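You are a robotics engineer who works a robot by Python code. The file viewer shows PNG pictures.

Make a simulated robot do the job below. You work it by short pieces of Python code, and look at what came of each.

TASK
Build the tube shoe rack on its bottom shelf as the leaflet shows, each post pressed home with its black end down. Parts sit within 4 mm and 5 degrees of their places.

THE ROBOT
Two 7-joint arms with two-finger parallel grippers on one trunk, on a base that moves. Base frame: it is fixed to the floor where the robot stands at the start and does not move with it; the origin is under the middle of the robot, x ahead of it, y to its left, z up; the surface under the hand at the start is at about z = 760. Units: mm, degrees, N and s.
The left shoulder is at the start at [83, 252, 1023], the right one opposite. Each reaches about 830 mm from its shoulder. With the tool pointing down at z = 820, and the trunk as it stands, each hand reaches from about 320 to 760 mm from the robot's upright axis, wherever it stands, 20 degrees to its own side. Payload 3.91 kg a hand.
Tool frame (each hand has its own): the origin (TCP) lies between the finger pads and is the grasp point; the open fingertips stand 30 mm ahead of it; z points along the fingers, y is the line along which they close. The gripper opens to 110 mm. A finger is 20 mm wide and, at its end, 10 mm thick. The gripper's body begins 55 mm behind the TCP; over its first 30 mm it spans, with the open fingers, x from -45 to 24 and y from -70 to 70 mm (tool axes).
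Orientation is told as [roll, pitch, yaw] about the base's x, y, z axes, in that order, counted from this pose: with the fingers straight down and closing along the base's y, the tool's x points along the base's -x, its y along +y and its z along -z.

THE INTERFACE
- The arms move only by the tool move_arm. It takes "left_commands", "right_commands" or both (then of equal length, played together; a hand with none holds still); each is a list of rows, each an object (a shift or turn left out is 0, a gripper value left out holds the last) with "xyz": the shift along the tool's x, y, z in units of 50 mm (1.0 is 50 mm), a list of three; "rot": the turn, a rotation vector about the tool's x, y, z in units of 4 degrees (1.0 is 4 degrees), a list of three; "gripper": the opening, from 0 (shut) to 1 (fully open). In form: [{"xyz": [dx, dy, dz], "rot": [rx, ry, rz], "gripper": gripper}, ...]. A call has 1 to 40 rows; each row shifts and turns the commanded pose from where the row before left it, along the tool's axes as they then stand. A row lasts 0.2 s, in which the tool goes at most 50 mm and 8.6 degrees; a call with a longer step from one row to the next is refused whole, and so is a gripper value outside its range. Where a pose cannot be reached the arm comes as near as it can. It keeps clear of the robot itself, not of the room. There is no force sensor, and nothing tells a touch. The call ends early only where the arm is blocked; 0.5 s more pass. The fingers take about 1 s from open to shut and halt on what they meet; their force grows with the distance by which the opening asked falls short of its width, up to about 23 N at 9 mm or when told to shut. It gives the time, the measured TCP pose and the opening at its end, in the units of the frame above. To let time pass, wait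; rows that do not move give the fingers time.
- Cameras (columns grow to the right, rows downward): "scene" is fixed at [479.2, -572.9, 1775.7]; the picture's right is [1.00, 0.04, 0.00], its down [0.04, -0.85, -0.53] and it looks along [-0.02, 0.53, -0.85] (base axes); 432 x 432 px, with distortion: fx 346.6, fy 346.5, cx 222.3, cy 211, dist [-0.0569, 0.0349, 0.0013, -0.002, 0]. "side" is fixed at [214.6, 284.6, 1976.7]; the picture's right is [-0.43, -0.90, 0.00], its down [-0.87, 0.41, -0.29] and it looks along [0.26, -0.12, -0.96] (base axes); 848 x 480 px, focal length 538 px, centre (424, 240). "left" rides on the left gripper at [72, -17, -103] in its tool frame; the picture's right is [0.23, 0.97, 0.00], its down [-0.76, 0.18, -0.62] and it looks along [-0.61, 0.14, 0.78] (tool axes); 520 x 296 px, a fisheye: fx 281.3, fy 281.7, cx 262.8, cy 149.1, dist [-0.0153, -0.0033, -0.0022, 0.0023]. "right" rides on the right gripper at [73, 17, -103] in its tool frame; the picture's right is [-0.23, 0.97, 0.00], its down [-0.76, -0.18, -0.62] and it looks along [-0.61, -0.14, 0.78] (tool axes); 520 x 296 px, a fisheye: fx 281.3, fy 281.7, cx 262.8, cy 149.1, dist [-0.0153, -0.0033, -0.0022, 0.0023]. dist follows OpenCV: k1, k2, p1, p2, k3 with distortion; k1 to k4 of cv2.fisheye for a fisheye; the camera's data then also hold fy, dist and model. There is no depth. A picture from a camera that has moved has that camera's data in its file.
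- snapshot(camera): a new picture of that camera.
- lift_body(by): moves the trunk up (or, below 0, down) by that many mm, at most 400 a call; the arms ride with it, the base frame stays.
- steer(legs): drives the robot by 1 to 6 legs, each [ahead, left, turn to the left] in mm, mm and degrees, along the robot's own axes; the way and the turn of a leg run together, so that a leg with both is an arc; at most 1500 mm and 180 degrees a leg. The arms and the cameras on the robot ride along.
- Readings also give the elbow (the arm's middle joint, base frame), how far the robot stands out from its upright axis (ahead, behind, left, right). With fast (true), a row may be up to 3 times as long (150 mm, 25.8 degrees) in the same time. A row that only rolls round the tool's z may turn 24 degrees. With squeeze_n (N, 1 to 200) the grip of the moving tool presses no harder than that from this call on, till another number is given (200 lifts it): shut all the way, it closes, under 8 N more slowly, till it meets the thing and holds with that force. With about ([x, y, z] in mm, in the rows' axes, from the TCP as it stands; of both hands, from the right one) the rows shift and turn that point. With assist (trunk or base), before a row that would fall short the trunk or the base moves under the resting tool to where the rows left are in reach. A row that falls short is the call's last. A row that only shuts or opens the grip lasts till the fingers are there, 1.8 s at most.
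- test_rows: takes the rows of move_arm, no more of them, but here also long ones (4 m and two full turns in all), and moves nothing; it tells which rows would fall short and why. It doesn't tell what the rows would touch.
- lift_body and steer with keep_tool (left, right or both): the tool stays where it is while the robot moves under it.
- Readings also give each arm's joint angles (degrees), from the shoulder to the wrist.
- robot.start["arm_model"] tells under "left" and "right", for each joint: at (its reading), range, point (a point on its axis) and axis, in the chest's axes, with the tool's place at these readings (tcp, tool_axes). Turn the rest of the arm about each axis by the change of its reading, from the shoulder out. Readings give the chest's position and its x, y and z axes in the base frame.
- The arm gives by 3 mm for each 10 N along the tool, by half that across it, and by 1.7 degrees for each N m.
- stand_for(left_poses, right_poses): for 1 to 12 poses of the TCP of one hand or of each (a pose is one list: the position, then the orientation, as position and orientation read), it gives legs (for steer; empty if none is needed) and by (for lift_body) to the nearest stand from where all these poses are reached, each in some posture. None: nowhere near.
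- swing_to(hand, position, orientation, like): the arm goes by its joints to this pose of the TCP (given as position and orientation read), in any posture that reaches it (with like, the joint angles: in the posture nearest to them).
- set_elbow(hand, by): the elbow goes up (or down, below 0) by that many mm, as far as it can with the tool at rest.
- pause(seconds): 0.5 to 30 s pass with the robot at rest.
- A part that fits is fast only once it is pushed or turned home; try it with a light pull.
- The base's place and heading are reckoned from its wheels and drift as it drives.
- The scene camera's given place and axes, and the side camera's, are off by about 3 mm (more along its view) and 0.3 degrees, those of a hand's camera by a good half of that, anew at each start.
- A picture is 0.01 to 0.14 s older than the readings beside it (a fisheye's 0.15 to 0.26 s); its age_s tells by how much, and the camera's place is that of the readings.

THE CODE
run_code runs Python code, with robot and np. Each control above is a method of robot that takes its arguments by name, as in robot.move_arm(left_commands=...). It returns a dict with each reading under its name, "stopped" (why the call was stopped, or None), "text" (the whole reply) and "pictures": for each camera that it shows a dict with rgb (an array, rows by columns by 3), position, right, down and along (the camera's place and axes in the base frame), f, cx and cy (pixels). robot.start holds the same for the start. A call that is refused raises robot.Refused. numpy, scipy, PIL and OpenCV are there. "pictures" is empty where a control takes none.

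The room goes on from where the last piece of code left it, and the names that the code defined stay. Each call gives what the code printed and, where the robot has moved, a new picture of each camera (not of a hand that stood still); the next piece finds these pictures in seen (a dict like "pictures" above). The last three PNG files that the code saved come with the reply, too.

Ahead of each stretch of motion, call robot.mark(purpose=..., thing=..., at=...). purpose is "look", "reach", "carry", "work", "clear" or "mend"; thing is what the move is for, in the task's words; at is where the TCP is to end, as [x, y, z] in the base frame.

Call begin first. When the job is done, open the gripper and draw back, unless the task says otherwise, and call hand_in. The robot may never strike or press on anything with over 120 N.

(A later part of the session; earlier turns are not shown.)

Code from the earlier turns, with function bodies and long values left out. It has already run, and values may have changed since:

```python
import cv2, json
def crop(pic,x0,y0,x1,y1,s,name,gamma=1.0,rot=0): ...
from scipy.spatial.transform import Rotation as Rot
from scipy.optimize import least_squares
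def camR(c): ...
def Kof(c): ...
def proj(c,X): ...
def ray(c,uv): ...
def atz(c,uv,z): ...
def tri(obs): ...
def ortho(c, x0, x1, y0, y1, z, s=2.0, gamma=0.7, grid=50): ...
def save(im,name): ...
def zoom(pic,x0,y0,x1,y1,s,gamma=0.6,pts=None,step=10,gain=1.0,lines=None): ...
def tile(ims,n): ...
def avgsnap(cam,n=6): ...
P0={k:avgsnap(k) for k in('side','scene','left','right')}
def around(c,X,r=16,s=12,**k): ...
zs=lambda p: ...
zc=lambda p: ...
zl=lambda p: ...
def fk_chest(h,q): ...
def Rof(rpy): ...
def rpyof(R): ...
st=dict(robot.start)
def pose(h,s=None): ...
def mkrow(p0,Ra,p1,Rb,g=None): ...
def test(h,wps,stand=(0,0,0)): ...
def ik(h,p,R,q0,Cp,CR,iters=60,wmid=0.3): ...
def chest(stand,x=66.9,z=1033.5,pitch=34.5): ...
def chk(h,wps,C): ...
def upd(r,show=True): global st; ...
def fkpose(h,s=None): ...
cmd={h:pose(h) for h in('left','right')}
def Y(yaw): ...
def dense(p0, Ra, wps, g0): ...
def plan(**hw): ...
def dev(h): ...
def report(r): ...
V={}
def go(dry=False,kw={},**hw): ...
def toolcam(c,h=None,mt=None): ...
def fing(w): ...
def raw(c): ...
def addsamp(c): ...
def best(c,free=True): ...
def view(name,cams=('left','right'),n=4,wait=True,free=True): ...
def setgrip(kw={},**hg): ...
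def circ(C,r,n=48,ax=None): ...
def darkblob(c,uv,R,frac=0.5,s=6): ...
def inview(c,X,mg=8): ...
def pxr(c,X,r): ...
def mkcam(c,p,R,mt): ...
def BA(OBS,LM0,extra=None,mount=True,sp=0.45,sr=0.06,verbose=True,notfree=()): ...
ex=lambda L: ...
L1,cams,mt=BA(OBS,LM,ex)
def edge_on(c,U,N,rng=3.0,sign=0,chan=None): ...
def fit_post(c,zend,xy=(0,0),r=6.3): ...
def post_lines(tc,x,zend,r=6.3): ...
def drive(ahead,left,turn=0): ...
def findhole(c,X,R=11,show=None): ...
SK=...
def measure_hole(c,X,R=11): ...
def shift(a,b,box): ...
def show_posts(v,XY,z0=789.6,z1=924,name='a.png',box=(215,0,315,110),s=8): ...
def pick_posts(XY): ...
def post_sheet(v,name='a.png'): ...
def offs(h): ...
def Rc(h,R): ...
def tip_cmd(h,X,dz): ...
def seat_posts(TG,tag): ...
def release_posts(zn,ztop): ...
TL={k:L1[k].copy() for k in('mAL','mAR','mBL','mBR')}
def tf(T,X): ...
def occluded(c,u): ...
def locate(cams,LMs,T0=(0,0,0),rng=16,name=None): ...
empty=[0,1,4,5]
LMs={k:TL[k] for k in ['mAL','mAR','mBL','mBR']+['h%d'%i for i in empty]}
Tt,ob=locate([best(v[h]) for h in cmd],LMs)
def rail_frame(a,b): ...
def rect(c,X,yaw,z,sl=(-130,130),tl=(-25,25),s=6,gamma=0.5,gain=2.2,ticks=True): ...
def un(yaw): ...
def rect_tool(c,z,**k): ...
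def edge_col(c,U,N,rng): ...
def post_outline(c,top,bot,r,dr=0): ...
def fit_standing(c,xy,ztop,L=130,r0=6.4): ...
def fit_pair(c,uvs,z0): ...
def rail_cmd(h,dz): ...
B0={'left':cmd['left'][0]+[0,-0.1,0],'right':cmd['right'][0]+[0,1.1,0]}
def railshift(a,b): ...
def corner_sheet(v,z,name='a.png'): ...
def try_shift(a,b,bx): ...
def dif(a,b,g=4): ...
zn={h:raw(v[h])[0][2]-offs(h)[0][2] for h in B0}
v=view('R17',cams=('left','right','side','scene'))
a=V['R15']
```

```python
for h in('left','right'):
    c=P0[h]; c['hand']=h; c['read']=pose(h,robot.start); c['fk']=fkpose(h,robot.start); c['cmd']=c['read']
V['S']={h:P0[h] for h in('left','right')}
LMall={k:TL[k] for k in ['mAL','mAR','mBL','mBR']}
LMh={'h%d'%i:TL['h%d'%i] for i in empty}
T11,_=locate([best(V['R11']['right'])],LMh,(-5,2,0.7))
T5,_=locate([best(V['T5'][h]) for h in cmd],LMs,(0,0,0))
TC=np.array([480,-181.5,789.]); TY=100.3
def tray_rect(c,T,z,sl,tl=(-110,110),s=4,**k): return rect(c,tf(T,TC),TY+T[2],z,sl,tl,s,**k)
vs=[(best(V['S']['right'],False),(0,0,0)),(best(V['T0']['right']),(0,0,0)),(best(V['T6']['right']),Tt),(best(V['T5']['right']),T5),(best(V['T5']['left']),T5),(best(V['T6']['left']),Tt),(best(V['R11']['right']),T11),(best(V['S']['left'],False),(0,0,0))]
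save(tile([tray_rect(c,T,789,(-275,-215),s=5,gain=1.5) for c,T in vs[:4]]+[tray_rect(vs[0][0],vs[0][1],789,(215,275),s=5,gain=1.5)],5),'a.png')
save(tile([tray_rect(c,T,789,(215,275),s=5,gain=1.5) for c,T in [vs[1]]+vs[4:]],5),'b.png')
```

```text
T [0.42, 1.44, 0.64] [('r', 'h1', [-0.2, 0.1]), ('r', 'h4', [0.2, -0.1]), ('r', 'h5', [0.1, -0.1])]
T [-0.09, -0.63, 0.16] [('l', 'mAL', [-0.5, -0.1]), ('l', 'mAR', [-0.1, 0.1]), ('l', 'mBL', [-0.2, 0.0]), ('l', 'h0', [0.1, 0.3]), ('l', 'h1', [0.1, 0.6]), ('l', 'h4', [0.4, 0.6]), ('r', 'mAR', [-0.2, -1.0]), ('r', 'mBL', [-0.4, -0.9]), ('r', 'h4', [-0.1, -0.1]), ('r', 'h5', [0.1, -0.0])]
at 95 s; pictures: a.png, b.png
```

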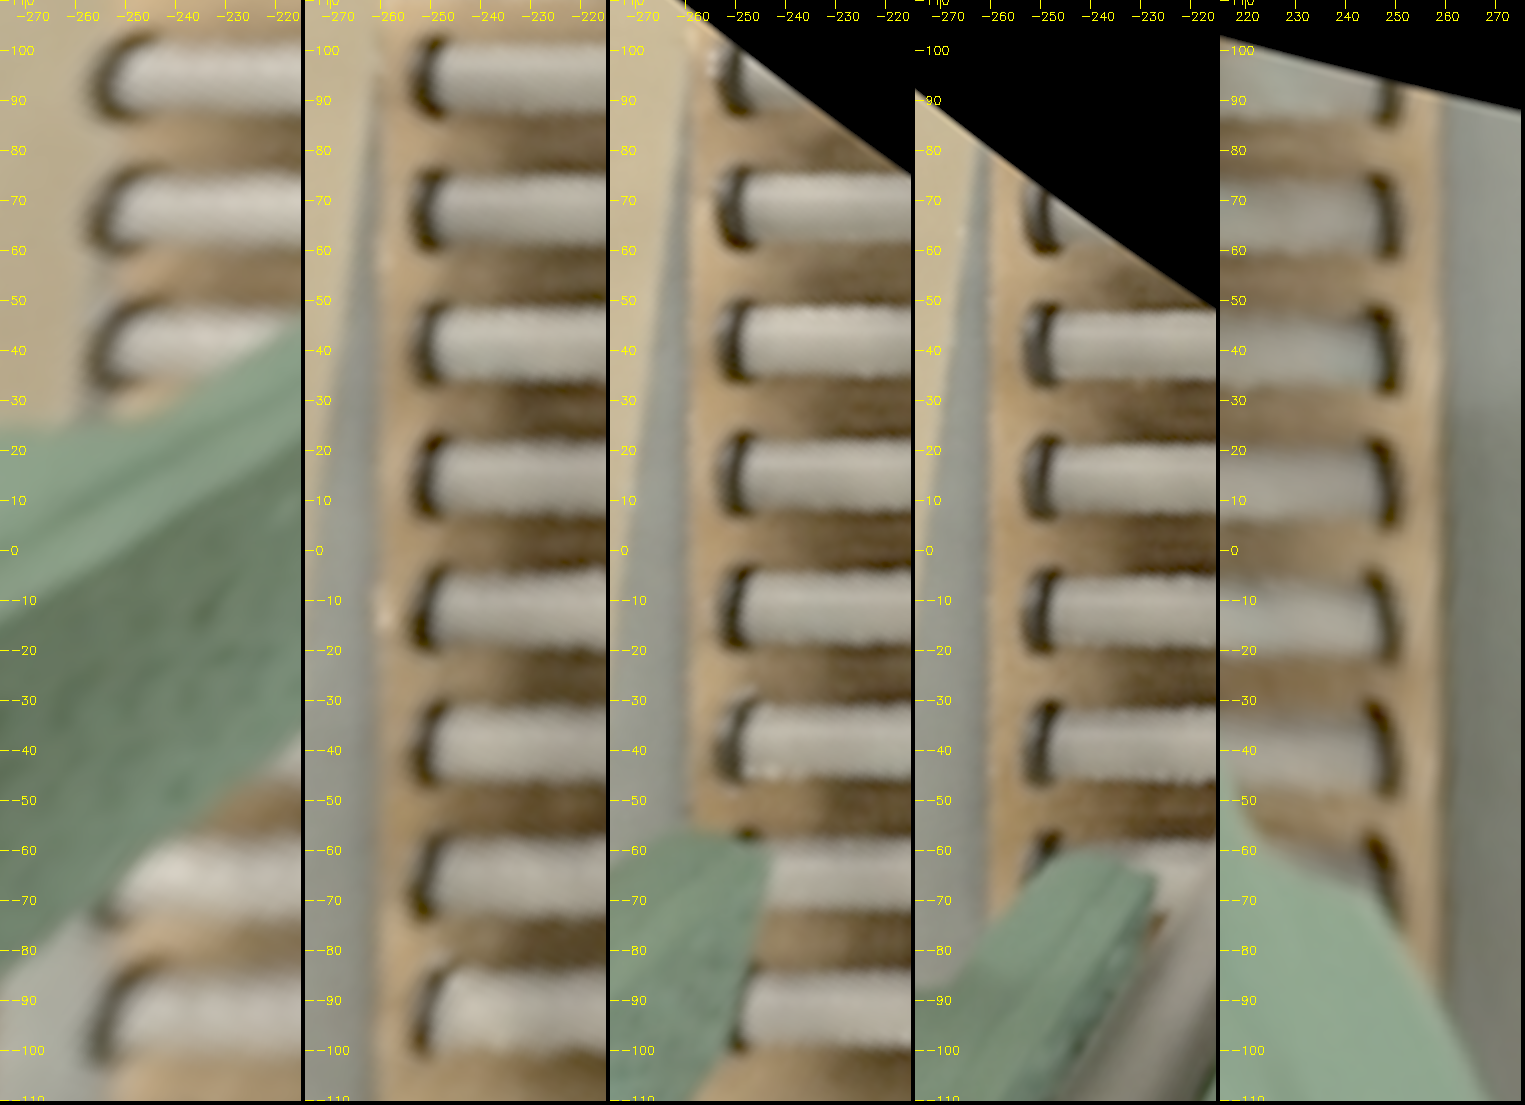

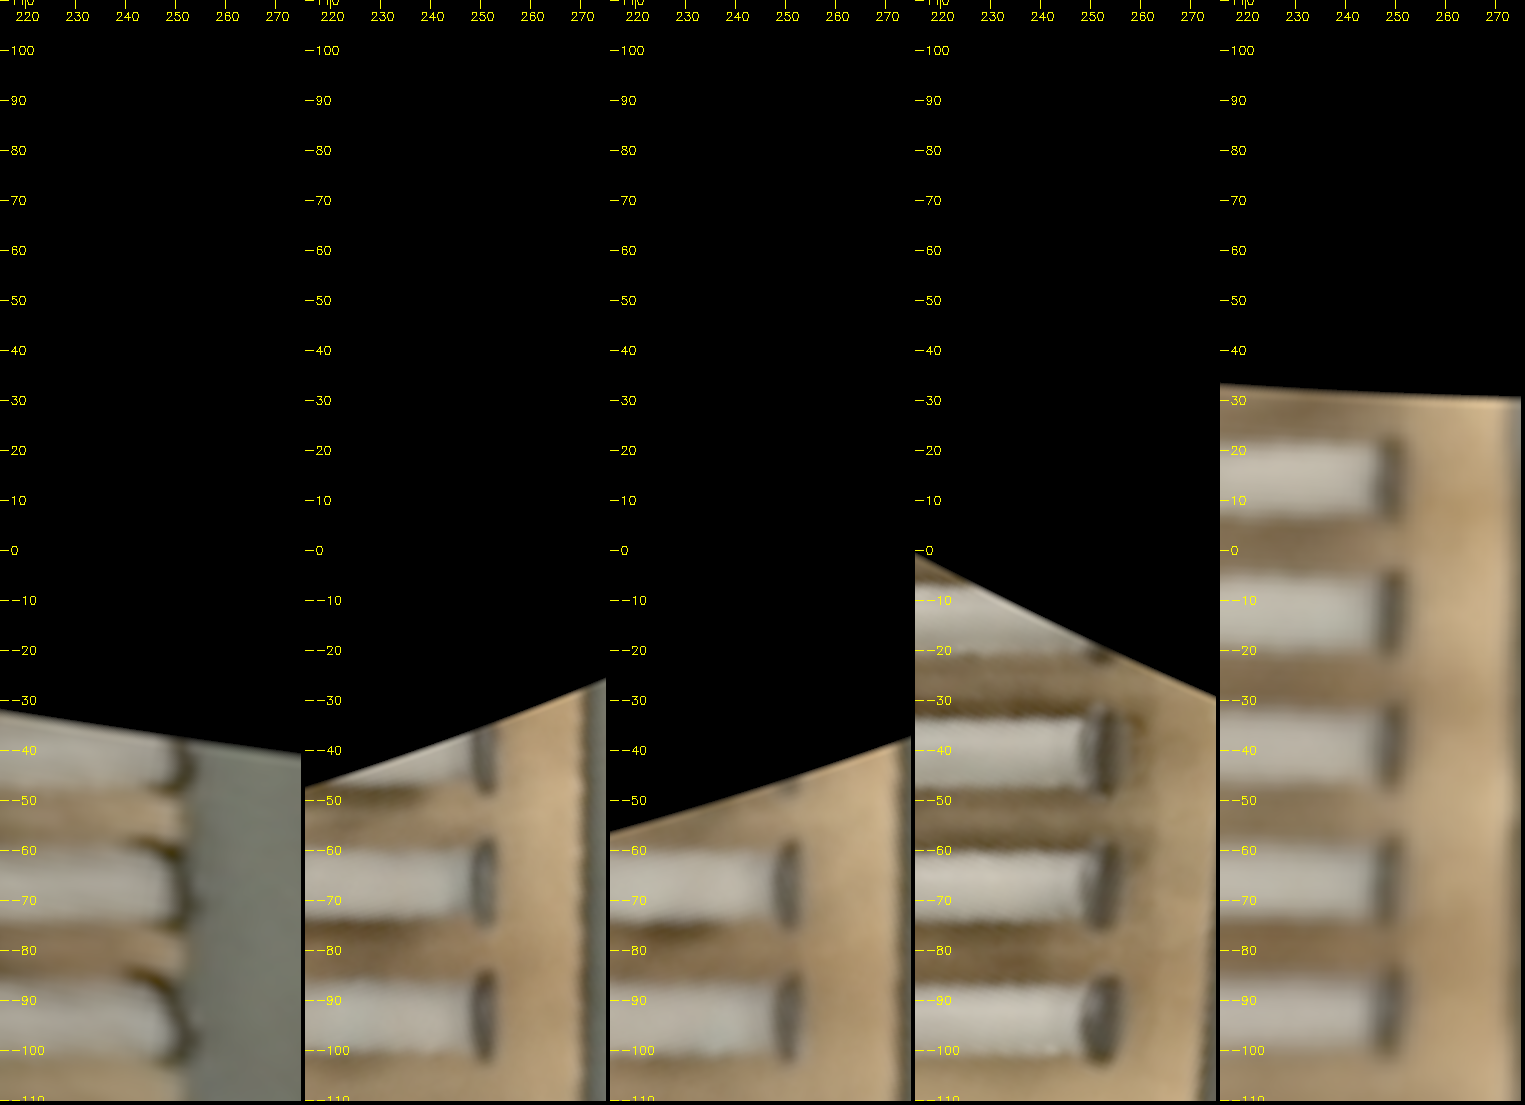

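```python
def vtest(stand,lw,rw,verbose=True):
    b=np.array(st['robot x, y, heading']); Rz=Rot.from_euler('z',b[2]-stand[2],degrees=True).as_matrix()
    m=lambda w:(Rz@(np.array(w[:3],float)-[stand[0],stand[1],0])+[b[0],b[1],0],Rz@Y(w[3]))
    args={}
    for h,ws in(('left',lw),('right',rw)):
        ws=list(ws)+[ws[-1]]*(max(len(lw),len(rw))-len(ws)); p,R=cmd[h]; rows=[]
        for w in ws: p1,R1=m(w); rows.append(mkrow(p,R,p1,R1)); p,R=p1,R1
        args[h+'_commands']=rows
    t=robot.test_rows(**args)['text']; print(stand,t); return t
ut,nt=un(100.2)
TUB=[np.r_[TC[:2],787]+0.2*ut+(94.7-27*k)*nt for k in range(8)]; print(np.array(TUB))
for stand in((100,-120,1),(70,-120,1),(70,-160,1),(110,-160,1)):
    park=[stand[0]+330,stand[1]-400,1130,-20]
    s0=[stand[0]+430,stand[1]+180,1035,50]
    vtest(stand,[s0,[387,-198,900,100],[387,-198,806,100],[387,-198,880,100],[420,-170,1030,99],[500,160,1030,96],[567,406,1030,96],[567,406,975,96]],[park])
    vtest(stand,[s0,[467,-184,900,100],[467,-184,806,100],[467,-184,1030,100],[406,390,1030,96],[406,390,975,96]],[park])
    vtest(stand,[s0,[493,-179,806,100],[493,-179,1190,100],[567,406,1190,96],[567,406,1140,96],[573,-165,1190,100],[406,390,1190,96]],[park])
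```

```text
[[ 386.8 -198.1  787. ]
 [ 413.3 -193.3  787. ]
 [ 439.9 -188.5  787. ]
 [ 466.5 -183.7  787. ]
 [ 493.1 -178.9  787. ]
 [ 519.6 -174.2  787. ]
 [ 546.2 -169.4  787. ]
 [ 572.8 -164.6  787. ]]
(100, -120, 1) every row is in reach
(100, -120, 1) every row is in reach
(100, -120, 1) left hand would fall short: row 7 (row 7: joint 1, 6 at its end (1 is at the shoulder); short by 122.0 mm and 1.0 degrees; another posture of the arm reaches the last pose; with assist the robot looks for a place from which the rows are in reach)
(70, -120, 1) every row is in reach
(70, -120, 1) every row is in reach
(70, -120, 1) left hand would fall short: row 7 (row 7: joint 1, 6 at its end (1 is at the shoulder); short by 97.0 mm and 0.0 degrees; another posture of the arm reaches the last pose; with assist the robot looks for a place from which the rows are in reach)
(70, -160, 1) every row is in reach
(70, -160, 1) every row is in reach
(70, -160, 1) left hand would fall short: row 7 (row 7: joint 1, 6 at its end (1 is at the shoulder); short by 126.0 mm and 1.0 degrees; another posture of the arm reaches the last pose; with assist the robot looks for a place from which the rows are in reach)
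(110, -160, 1) every row is in reach
(110, -160, 1) every row is in reach
(110, -160, 1) left hand would fall short: row 7 (row 7: joint 1, 6 at its end (1 is at the shoulder); short by 162.0 mm and 1.0 degrees; another posture of the arm reaches the last pose; with assist the robot looks for a place from which the rows are in reach)
at 95 s; pictures: scene, side
```

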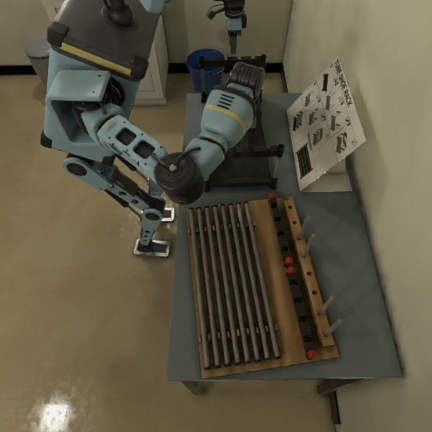

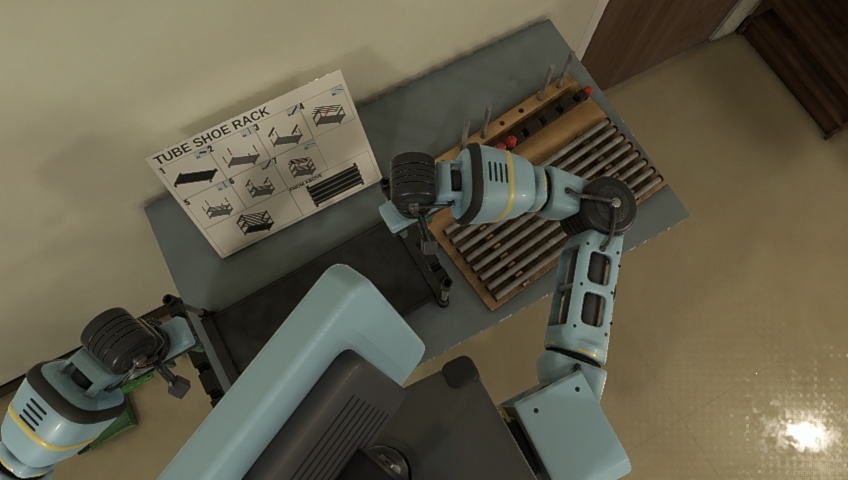

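```python
def drive_to(x,y):
    b=st['robot x, y, heading']; a=np.radians(b[2]); d=np.array([x-b[0],y-b[1]])
    drive(d[0]*np.cos(a)+d[1]*np.sin(a),-d[0]*np.sin(a)+d[1]*np.cos(a))
robot.mark(purpose='reach',thing='tubes',at=[387,-198,806])
drive_to(85,-120)
v=view('U0',cams=('left','right','side','scene'))
LMh={'h%d'%i:TL['h%d'%i] for i in empty}
Tt,_=locate([best(v[h]) for h in cmd],LMh,(0,4,1.0))
for h in cmd:
    c=best(v[h]); save(zoom(c,0,0,520,200,3.5,0.5,step=20,gain=1.5,pts=proj(c,tf(Tt,np.array(list(LMh.values())+[X+s*250.2*ut for X in TUB for s in(-1,1)])))),h+'.png')
```

```text
base [  86.1 -114.3    1.5]
t 100.0 stopped None
  l cmd [ 501.6  149.2 1034.6] dev [ 0.  -0.3  0.7] fkdev [0.9 0.4 0.8] rot [-0.01, 0.03, -0.11] grip 43.4 q [119, 57, -78, 121, -81, 102, -110]
  r cmd [ 553.3 -317.  1034.6] dev [-0.8 -0.8 -0.4] fkdev [ 1.2  0.2 -0.7] rot [-0.12, -0.08, -0.15] grip 43.6 q [116, 46, -75, 112, -85, 104, -119]
U0 left raw-cmd [0.3 0.9 0.2] [-0.03, 0.02, -0.11] off [0.1 0.3 0.1] [-0.02, 0.01, -0.07]
U0 right raw-cmd [-0.1 -0.4 -0.6] [-0.11, -0.07, -0.08] off [-0.  -0.2 -0.2] [-0.06, -0.04, -0.05]
T [-1.7, 5.76, 1.0] [('l', 'h1', [0.0, -0.0]), ('l', 'h4', [0.2, -0.1]), ('l', 'h5', [0.2, -0.1]), ('r', 'h0', [-0.3, -0.0]), ('r', 'h1', [-0.2, 0.0]), ('r', 'h4', [0.1, 0.1])]
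at 100 s; pictures: scene, right, left, side, left.png, right.png
```

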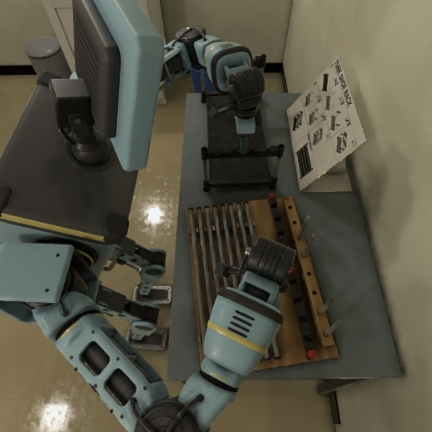

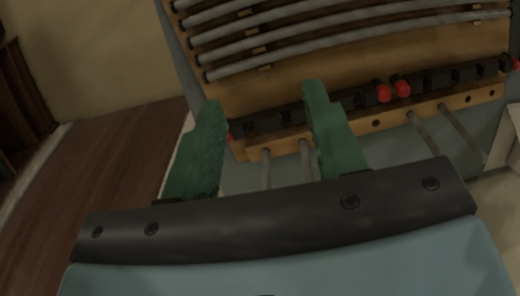

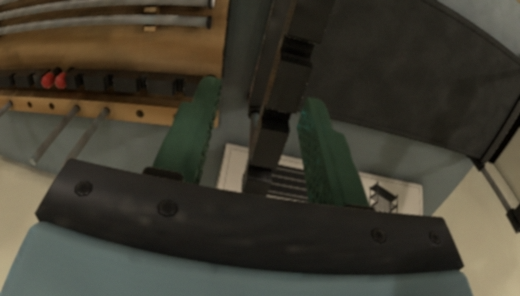

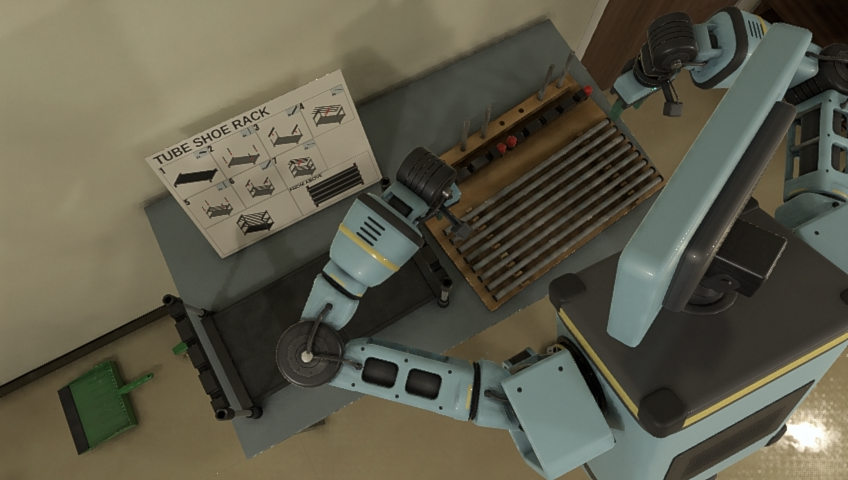

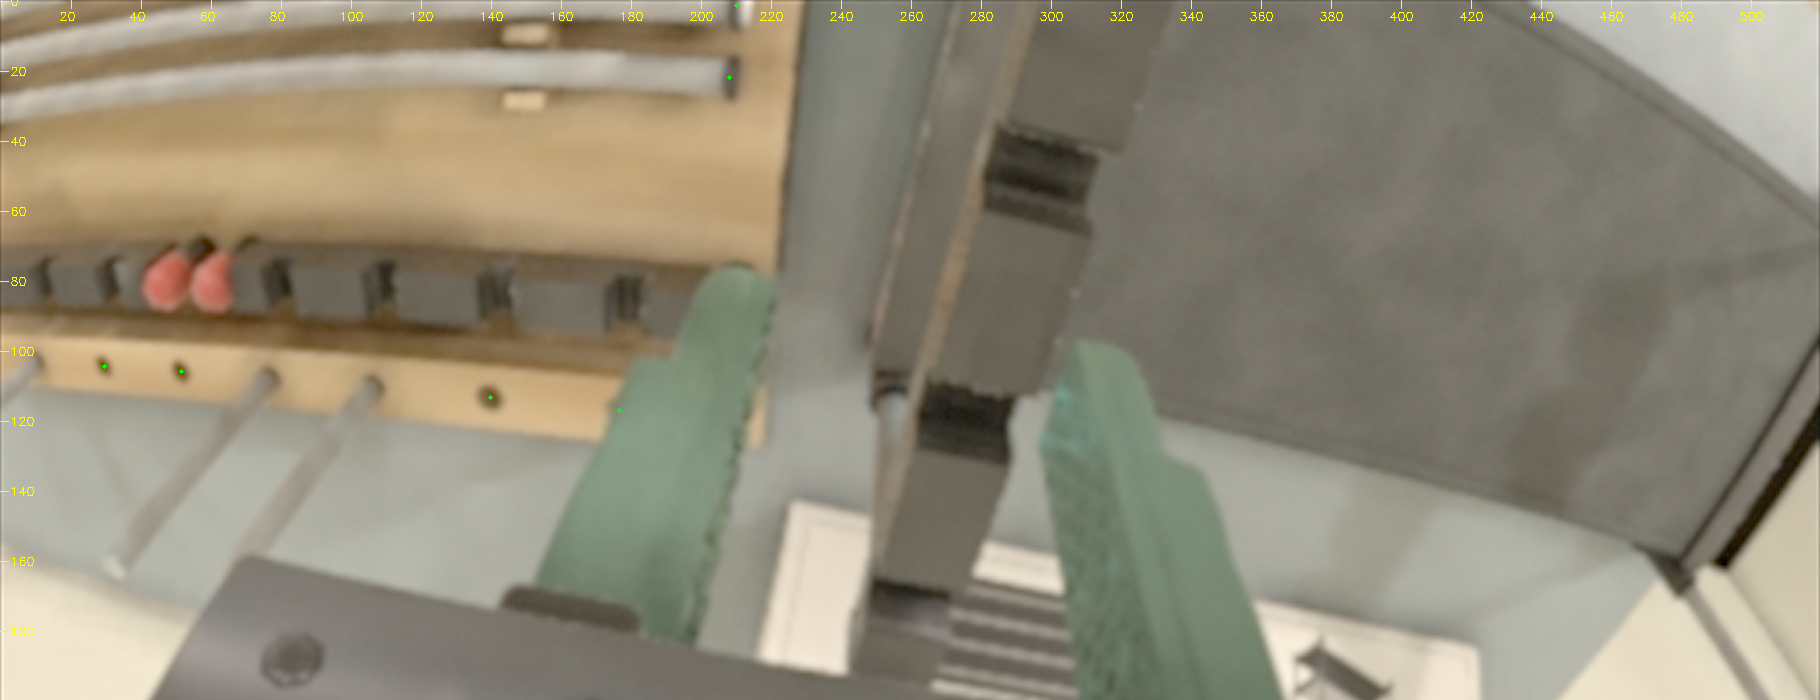

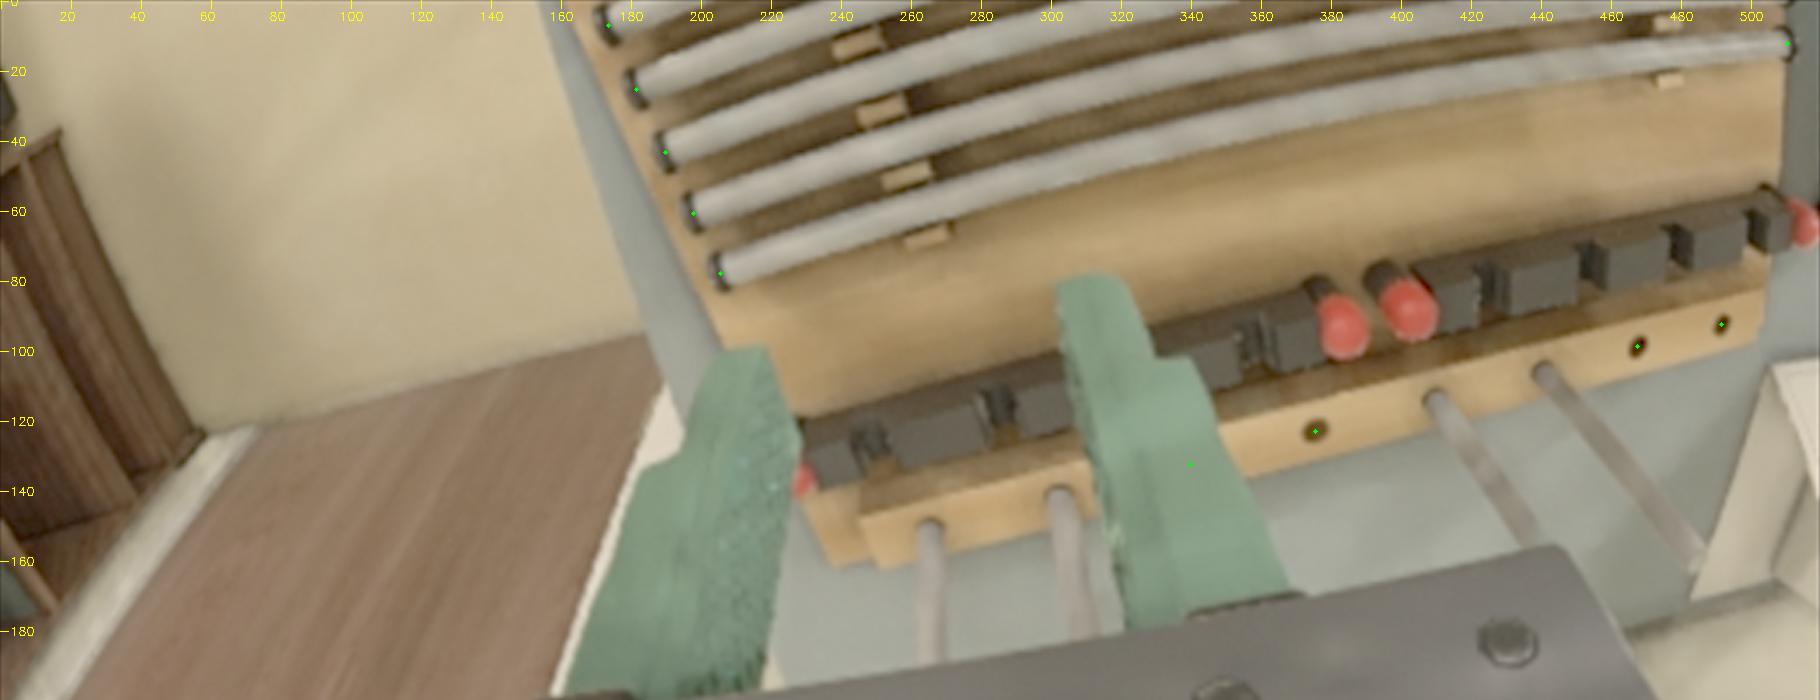

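```python
def rackpts(x,z):
    u,n=un(x[2]); C=np.array([x[0],x[1],z]); return {'FR':C+120*u-235*n,'FL':C+120*u+235*n,'NR':C-120*u-235*n,'NL':C-120*u+235*n}
def adj(c,d):
    o=dict(c); R=Rot.from_rotvec(d[3:6],degrees=True).as_matrix(); o['position']=c['position']+d[:3]
    M=Rot.from_matrix(camR(c)).as_matrix(); o['right'],o['down'],o['along']=M@R.T; return o
side0=P0['side']; SO=[]; ims=[]
def addobs(c,X,tag):
    uv,r=findhole(c,X); uv,r2=darkblob(c,uv,pxr(c,X,11)); SO.append((tag,uv)); im=zoom(c,uv[0]-10,uv[1]-10,uv[0]+10,uv[1]+10,9,0.5,pts=[uv]); cv2.putText(im,str(tag),(5,170),0,0.45,(255,255,255),1); ims.append(im)
for k in SK: addobs(side0,SK[k],('s',k))
for k in('mAR','mBL','mBR'): addobs(side0,TL[k],('t',k))
addobs(V['R9']['side'],TL['mAL'],('t','mAL'))
for k in('h0','h1','h4','h5'): addobs(V['R17']['side'] if k in('h4','h5') else V['R9']['side'],TL[k],('t',k))
for k in('FL','NL','NR'): addobs(V['U0']['side'],SK[k]+[0,0,163],('u',k))
addobs(V['R17']['side'],SK['FR']+[0,0,163],('u','FR'))
save(tile(ims,8),'a.png')
def f(x):
    c=adj(side0,x[:6]); A=rackpts(x[6:9],808); B=rackpts(x[9:12],x[12]); r=[]
    for (g,k),uv in SO: r.append((proj(c,{'s':A,'t':TL,'u':B}[g][k])[0]-uv)/0.2)
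    return np.concatenate(r+[x[:3]/4,x[3:6]/0.3,(A['FR'][:2]-L1['FR'][:2])/0.4,[(x[12]-970)/1.5]])
s=least_squares(f,np.r_[np.zeros(6),487,398,5.6,487,398,5.6,970],loss='soft_l1',f_scale=2); print(np.round(s.x,2).tolist()); print([(t[1],np.round(s.fun[2*i:2*i+2]*0.2,1).tolist()) for i,(t,u) in enumerate(SO)])
DS=s.x[:6]; RK0=s.x[9:12]
RK=np.r_[tf(Tt,np.r_[RK0[:2],0])[:2],RK0[2]+Tt[2]]; print('rack now',RK)
c=best(v['left']); B=rackpts(RK,964)
save(tile([rect(c,(B['FR']+B['NR'])/2,RK[2],964,sl=(-80,110),tl=(-25,25),s=8),tray_rect(c,Tt,787,(200,275),tl=(-110,-55),s=7,gain=1.5),tray_rect(best(v['right']),Tt,787,(-275,-200),tl=(-110,-55),s=7,gain=1.5)],1),'b.png')
```

```text
[-1.24, 2.04, 0.13, -0.09, 0.08, 0.08, 486.81, 397.58, 5.54, 486.43, 398.65, 5.33, 971.14]
[('FR', [-0.0, -0.0]), ('FL', [0.1, -0.0]), ('NR', [-0.2, -0.2]), ('NL', [-0.1, 0.1]), ('mAR', [0.0, 0.2]), ('mBL', [0.2, 0.6]), ('mBR', [-0.0, -0.2]), ('mAL', [0.3, 0.0]), ('h0', [-0.1, -0.0]), ('h1', [-0.1, -0.1]), ('h4', [-0.1, -0.1]), ('h5', [-0.1, -0.1]), ('FL', [0.1, -0.1]), ('NL', [-0.0, 0.0]), ('NR', [0.1, -0.0]), ('FR', [-0.2, 0.1])]
rack now [477.8 403.2   6.3]
at 100 s; pictures: a.png, b.png
```

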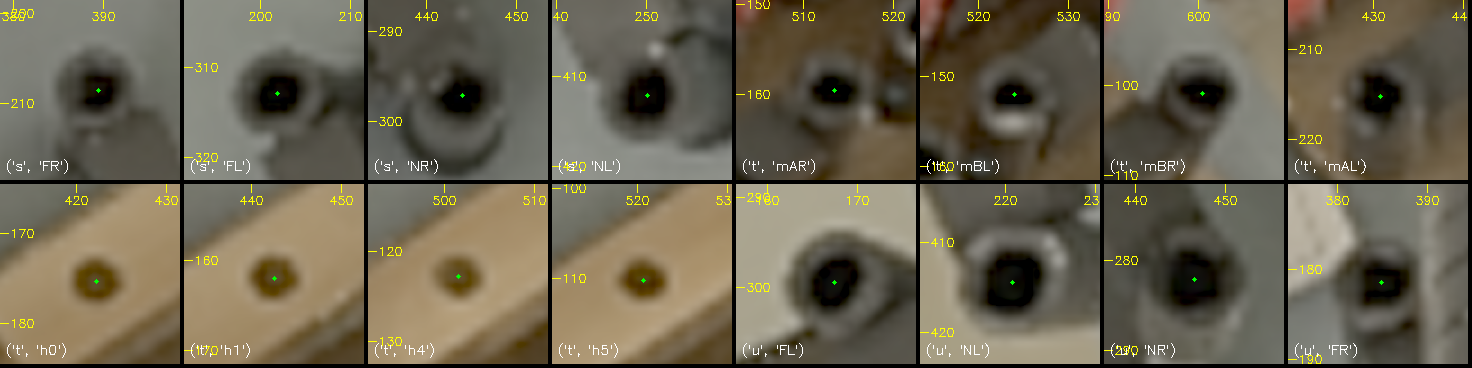

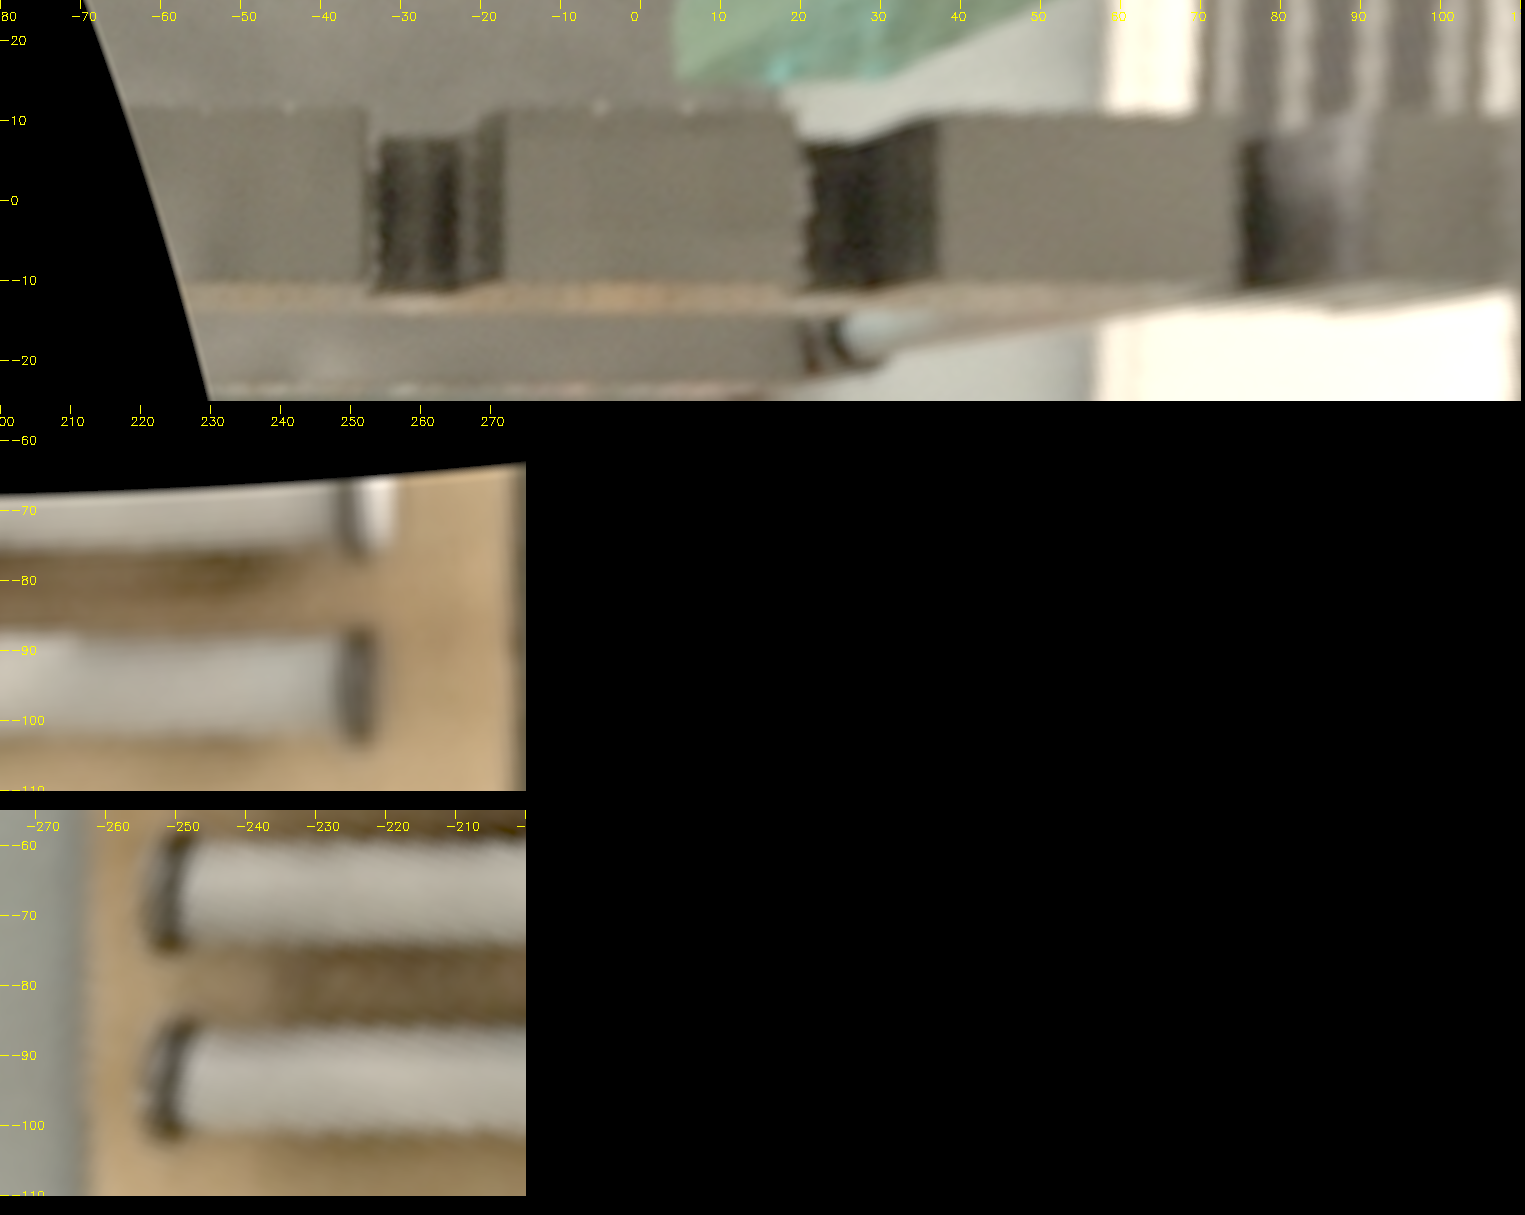

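```python
u_,n_=un(RK[2]); RK[:2]+=(1.0*u_+0.3*n_)[:2]
ytube=100.2+Tt[2]
X=tf(Tt,TUB[0]); print(X,ytube)
go(left=[dict(p=[465,30,1025],R=Y(40),r=60),dict(p=[X[0]+5,X[1]+25,915],R=Y(92),r=40),dict(p=np.r_[X[:2],850]-offs('left')[0],R=Rc('left',Y(ytube)),g=0.157,v=150)],
   right=[dict(p=[420,-515,1120],R=Y(-15))])
v=view('U1')
c=best(v['left'])
save(tile([rect(c,X,ytube,787,sl=(-60,100),tl=(-45,25),s=9,gain=1.5)],1),'a.png')
```

```text
[ 388.6 -195.1  787. ] 101.20164632664475
t 104.7 stopped None
  l cmd [ 388.4 -195.5  849.9] dev [ 1.1 -0.   0.7] fkdev [-0.3  0.5 -0.2] rot [-0.06, 0.21, -0.07] grip 17.8 q [106, -2, -100, 108, -103, 84, 32]
  r cmd [ 420. -515. 1120.] dev [ 0.3 -0.1  0.9] fkdev [ 0.2  0.9 -0.4] rot [0.07, -0.12, 0.1] grip 43.6 q [126, 85, -67, 126, -68, 116, -118]
U1 left raw-cmd [ 0.7 -0.5  0. ] [-0.07, 0.21, -0.06] off [0.3 0.1 0.1] [-0.05, 0.13, -0.06]
U1 right raw-cmd [0.4 0.4 0.9] [0.14, -0.16, 0.17] off [0.1 0.  0.1] [0.05, -0.11, 0.08]
at 105 s; pictures: scene, right, left, side, a.png
```

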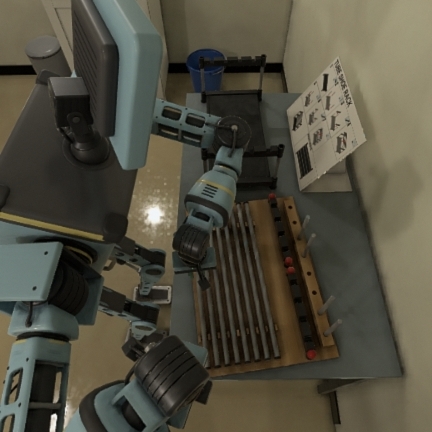

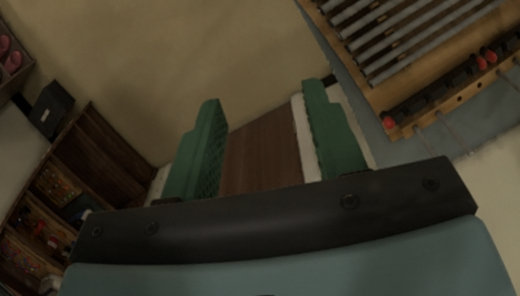

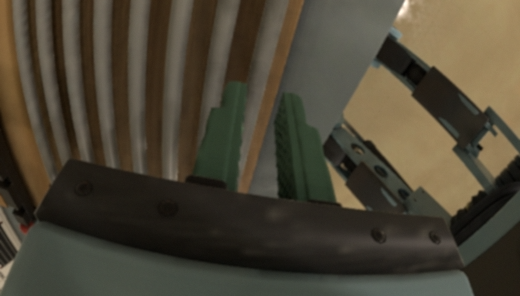

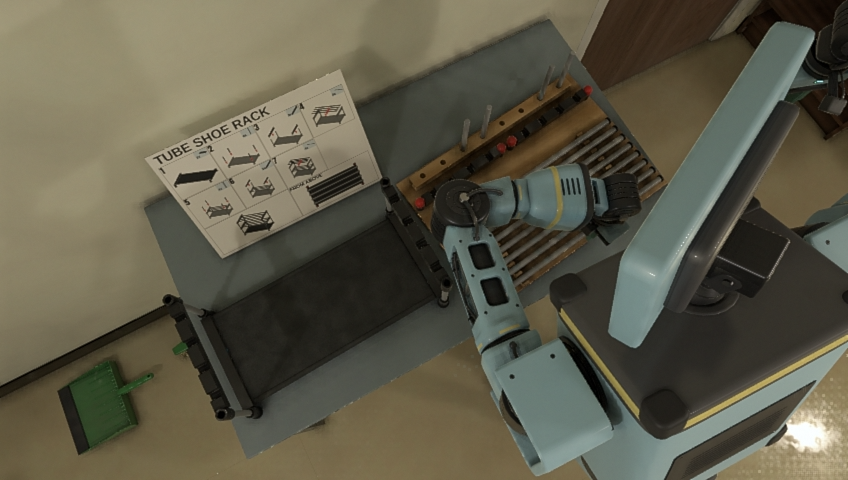

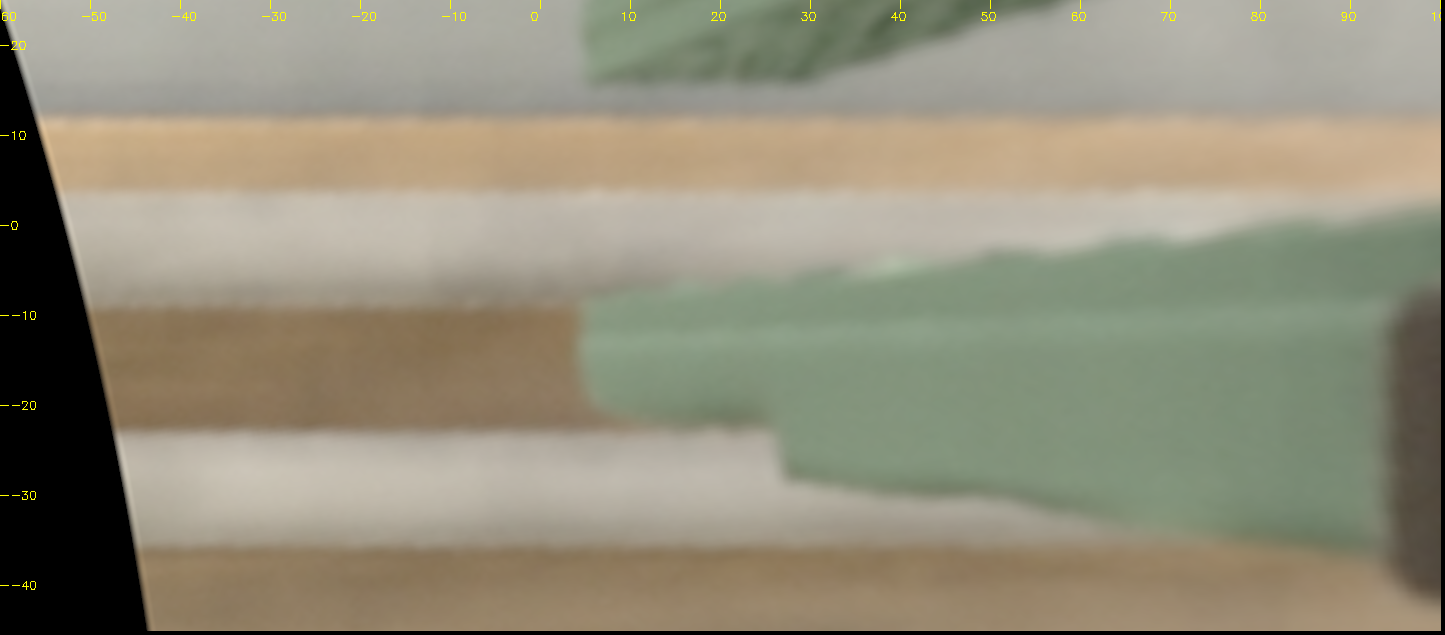

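```python
def tube_fit(c,X,yaw,ks,ss=(-40,-30,-20,-10),r=6.5,x0=(0,0,0),fixz=None,verbose=True):
    # tubes ks (0 = the one through X); returns shift t, dz, dyaw
    def outline(x,dr=0):
        u,n=un(yaw+x[2]); P_=[]
        for k in ks:
            for s in ss:
                C=np.array(X)+[0,0,x[1]]+(x[0]-27*k)*n+s*u; d=C-c['position']; d-=u*(d@u); D=np.linalg.norm(d); d/=D; e=np.cross(u,d); rr=x[3]+dr
                for sg in(-1,1): P_.append(C+rr*(sg*e*np.sqrt(1-(rr/D)**2)-d*rr/D))
        return proj(c,np.array(P_))
    x=np.r_[x0,r]
    for rng in(5,3,2):
        U=outline(x); N=outline(x,0.1)-U; N/=np.linalg.norm(N,axis=1)[:,None]
        ok=np.array([3<p[0]<516 and 3<p[1]<185 and not occluded(c,p) for p in U]); e=edge_on(c,U,N,rng,-1,chan=(0,0,1)); E=U+N*e[:,:1]; w=np.clip(e[:,1]/3,0,1)*ok
        s=least_squares(lambda x:np.r_[((outline(x)-E)*N).sum(1)*w,x[1]/(30 if fixz is None else 0.01),x[2]/1,(x[3]-r)/1],x,loss='soft_l1',f_scale=0.3); x=s.x
    if verbose: print('t %.2f z %.2f dyaw %.2f r %.2f rms %.2f n %d'%(x[0],X[2]+x[1],x[2],x[3],np.sqrt(np.mean(s.fun**2)),ok.sum()))
    return x
x=tube_fit(c,X,ytube,range(8),ss=(-40,-30,-20,-10,0,20,40,60),x0=(-2.5,0,0))
for nm,h,T,ks,ss in(('U0','left',Tt,(6,7),(100,130,200,225)),('U0','right',Tt,(4,5,6,7),(-230,-200,-120,-80,0)),('U1','right',Tt,range(8),(-230,-200,-130)),('T0','right',(0,0,0),range(8),(-230,-200,-120,-80,0,80))):
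    print(nm,h,end=' '); tube_fit(best(V[nm][h]),tf(T,TUB[0]),100.2+T[2],ks,ss)
```

```text
t -2.52 z 784.83 dyaw 0.06 r 6.35 rms 0.26 n 112
U0 left t -2.06 z 783.32 dyaw 0.23 r 6.49 rms 0.19 n 12
U0 right t -0.30 z 786.43 dyaw -0.07 r 6.54 rms 0.09 n 31
U1 right t -1.39 z 783.87 dyaw -0.09 r 6.41 rms 0.16 n 34
T0 right t -1.01 z 784.18 dyaw -0.01 r 6.38 rms 0.22 n 70
at 105 s; pictures: none, as the robot has not moved
```

```python
u_,n_=un(ytube)
TUBL=[np.r_[tf(Tt,X)[:2],784.5]-2.5*n_-0.6*u_ for X in TUB]
def L(p,R=None,**k):
    d=dict(p=np.array(p,float)-offs('left')[0],**k)
    if R is not None: d['R']=Rc('left',Y(R))
    return d
X=TUBL[0]
go(left=[L(X+[0,0,48],ytube,v=60,r=6),L(X+[0,0,19.5],v=45)])
assert dev('left')[0][2]<2.5
setgrip(left=0)
v=view('U2',cams=('left',),free=False)
def tube_inhand(c):
    tc=toolcam(c); im=rect(tc,np.zeros(3),0,19.5,sl=(-45,65),tl=(-25,25),s=10,gain=1.5)
    tc2=dict(tc); x=tube_fit(tc2,[0,0,19.5],0,[0],ss=np.arange(16,53,3),r=6.4,fixz=True); return x,im
x,im=tube_inhand(v['left']); save(im,'a.png')
```

```text
t 106.7 stopped None
  l cmd [ 390.8 -195.3  803.9] dev [ 0.5 -0.3  1.3] fkdev [-1.   0.6 -0. ] rot [0.21, 0.38, -0.16] grip 17.8 q [102, -3, -105, 104, -107, 80, 30]
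  r cmd [ 420. -515. 1120.] dev [0.3 0.  0.9] fkdev [ 0.3  0.9 -0.4] rot [0.07, -0.12, 0.1] grip 43.6 q [126, 85, -67, 126, -68, 116, -118]
t 107.3 stopped None
  l cmd [ 390.8 -195.3  803.9] dev [ 0.2 -0.4  1.3] fkdev [-1.1  0.6 -0. ] rot [0.11, 0.36, -0.16] grip 11.2 q [102, -3, -105, 104, -107, 80, 30]
  r cmd [ 420. -515. 1120.] dev [0.3 0.  0.9] fkdev [ 0.2  0.7 -0.4] rot [0.17, -0.15, 0.1] grip 43.6 q [126, 85, -67, 126, -68, 116, -118]
U2 left raw-cmd [ 0.6 -0.5  0.5] [0.08, 0.34, -0.14] off [0.3 0.1 0.1] [-0.05, 0.13, -0.06]
t -0.15 z 19.50 dyaw 0.04 r 6.50 rms 0.14 n 26
at 108 s; pictures: scene, left, side, a.png
```

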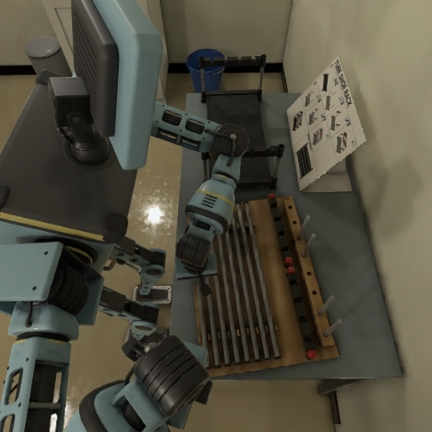

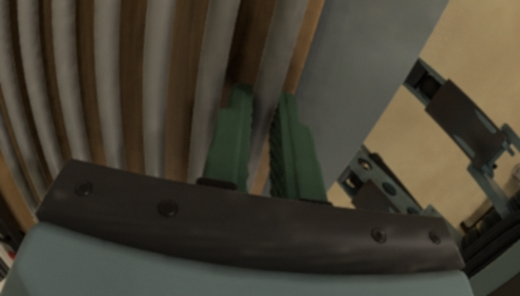

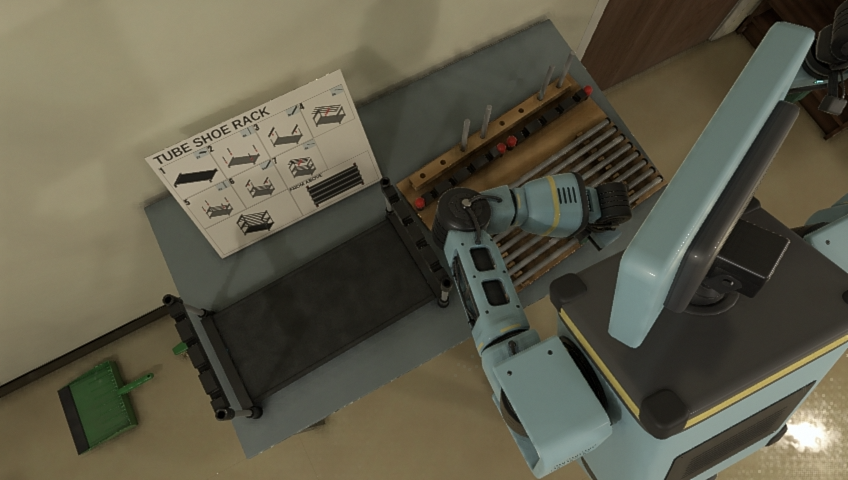

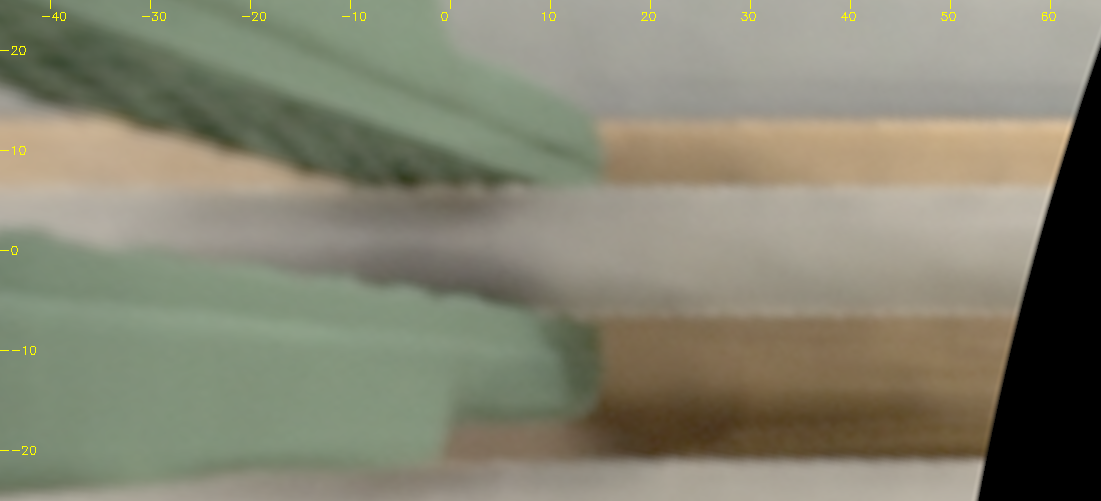

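```python
def notch(s,z): u,n=un(RK[2]); return np.r_[RK[:2],z]+s*u
yr=RK[2]+90
N=notch(81,0)
robot.mark(purpose='carry',thing='tube',at=[float(N[0]),float(N[1]),977.])
go(left=[L(X+[0,0,45],v=70,r=0),L([X[0]+35,X[1]+15,1032],99,v=220,r=70),L([N[0],N[1],1028],yr,v=230,r=22),L([N[0],N[1],998],v=80)])
v=view('U3',cams=('left','side','scene'))
x,im=tube_inhand(v['left'])
def sidecam(v): return adj(v['side'],DS)
def ends_sheet(v,s,ztube,zrail,name='a.png',R=RK0):
    c=sidecam(v); u,n=un(R[2]); ims=[]
    for sg in(1,-1):
        C=np.r_[R[:2],0]+s*u+sg*235*n
        ims.append(rect(c,C,R[2]+90,ztube,sl=(-40,40),tl=(-35,35),s=9,gain=1.4))
    for sg in(1,-1):
        C=np.r_[R[:2],zrail]+s*u+sg*235*n; ims.append(around(v['scene'],C,r=18,s=17,gamma=0.5))
    save(tile(ims,2),name)
ends_sheet(v,81,978.5,964)
```

```text
t 113.0 stopped None
  l cmd [558.9 412.5 997.9] dev [-0.   2.8  0.6] fkdev [0.7 0.7 0.4] rot [-0.04, 0.03, 0.1] grip 11.2 q [112, 74, -78, 88, -91, 98, -71]
  r cmd [ 420. -515. 1120.] dev [0.3 0.  1. ] fkdev [ 1.2 -0.1  0.1] rot [0.17, -0.15, 0.1] grip 43.6 q [126, 85, -67, 126, -69, 116, -118]
U3 left raw-cmd [0.7 1.2 0.4] [-0.09, 0.02, 0.05] off [0.4 0.4 0.2] [-0.07, 0.07, 0.0]
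t -0.16 z 19.50 dyaw 0.06 r 6.54 rms 0.09 n 25
at 114 s; pictures: scene, left, side, a.png
```

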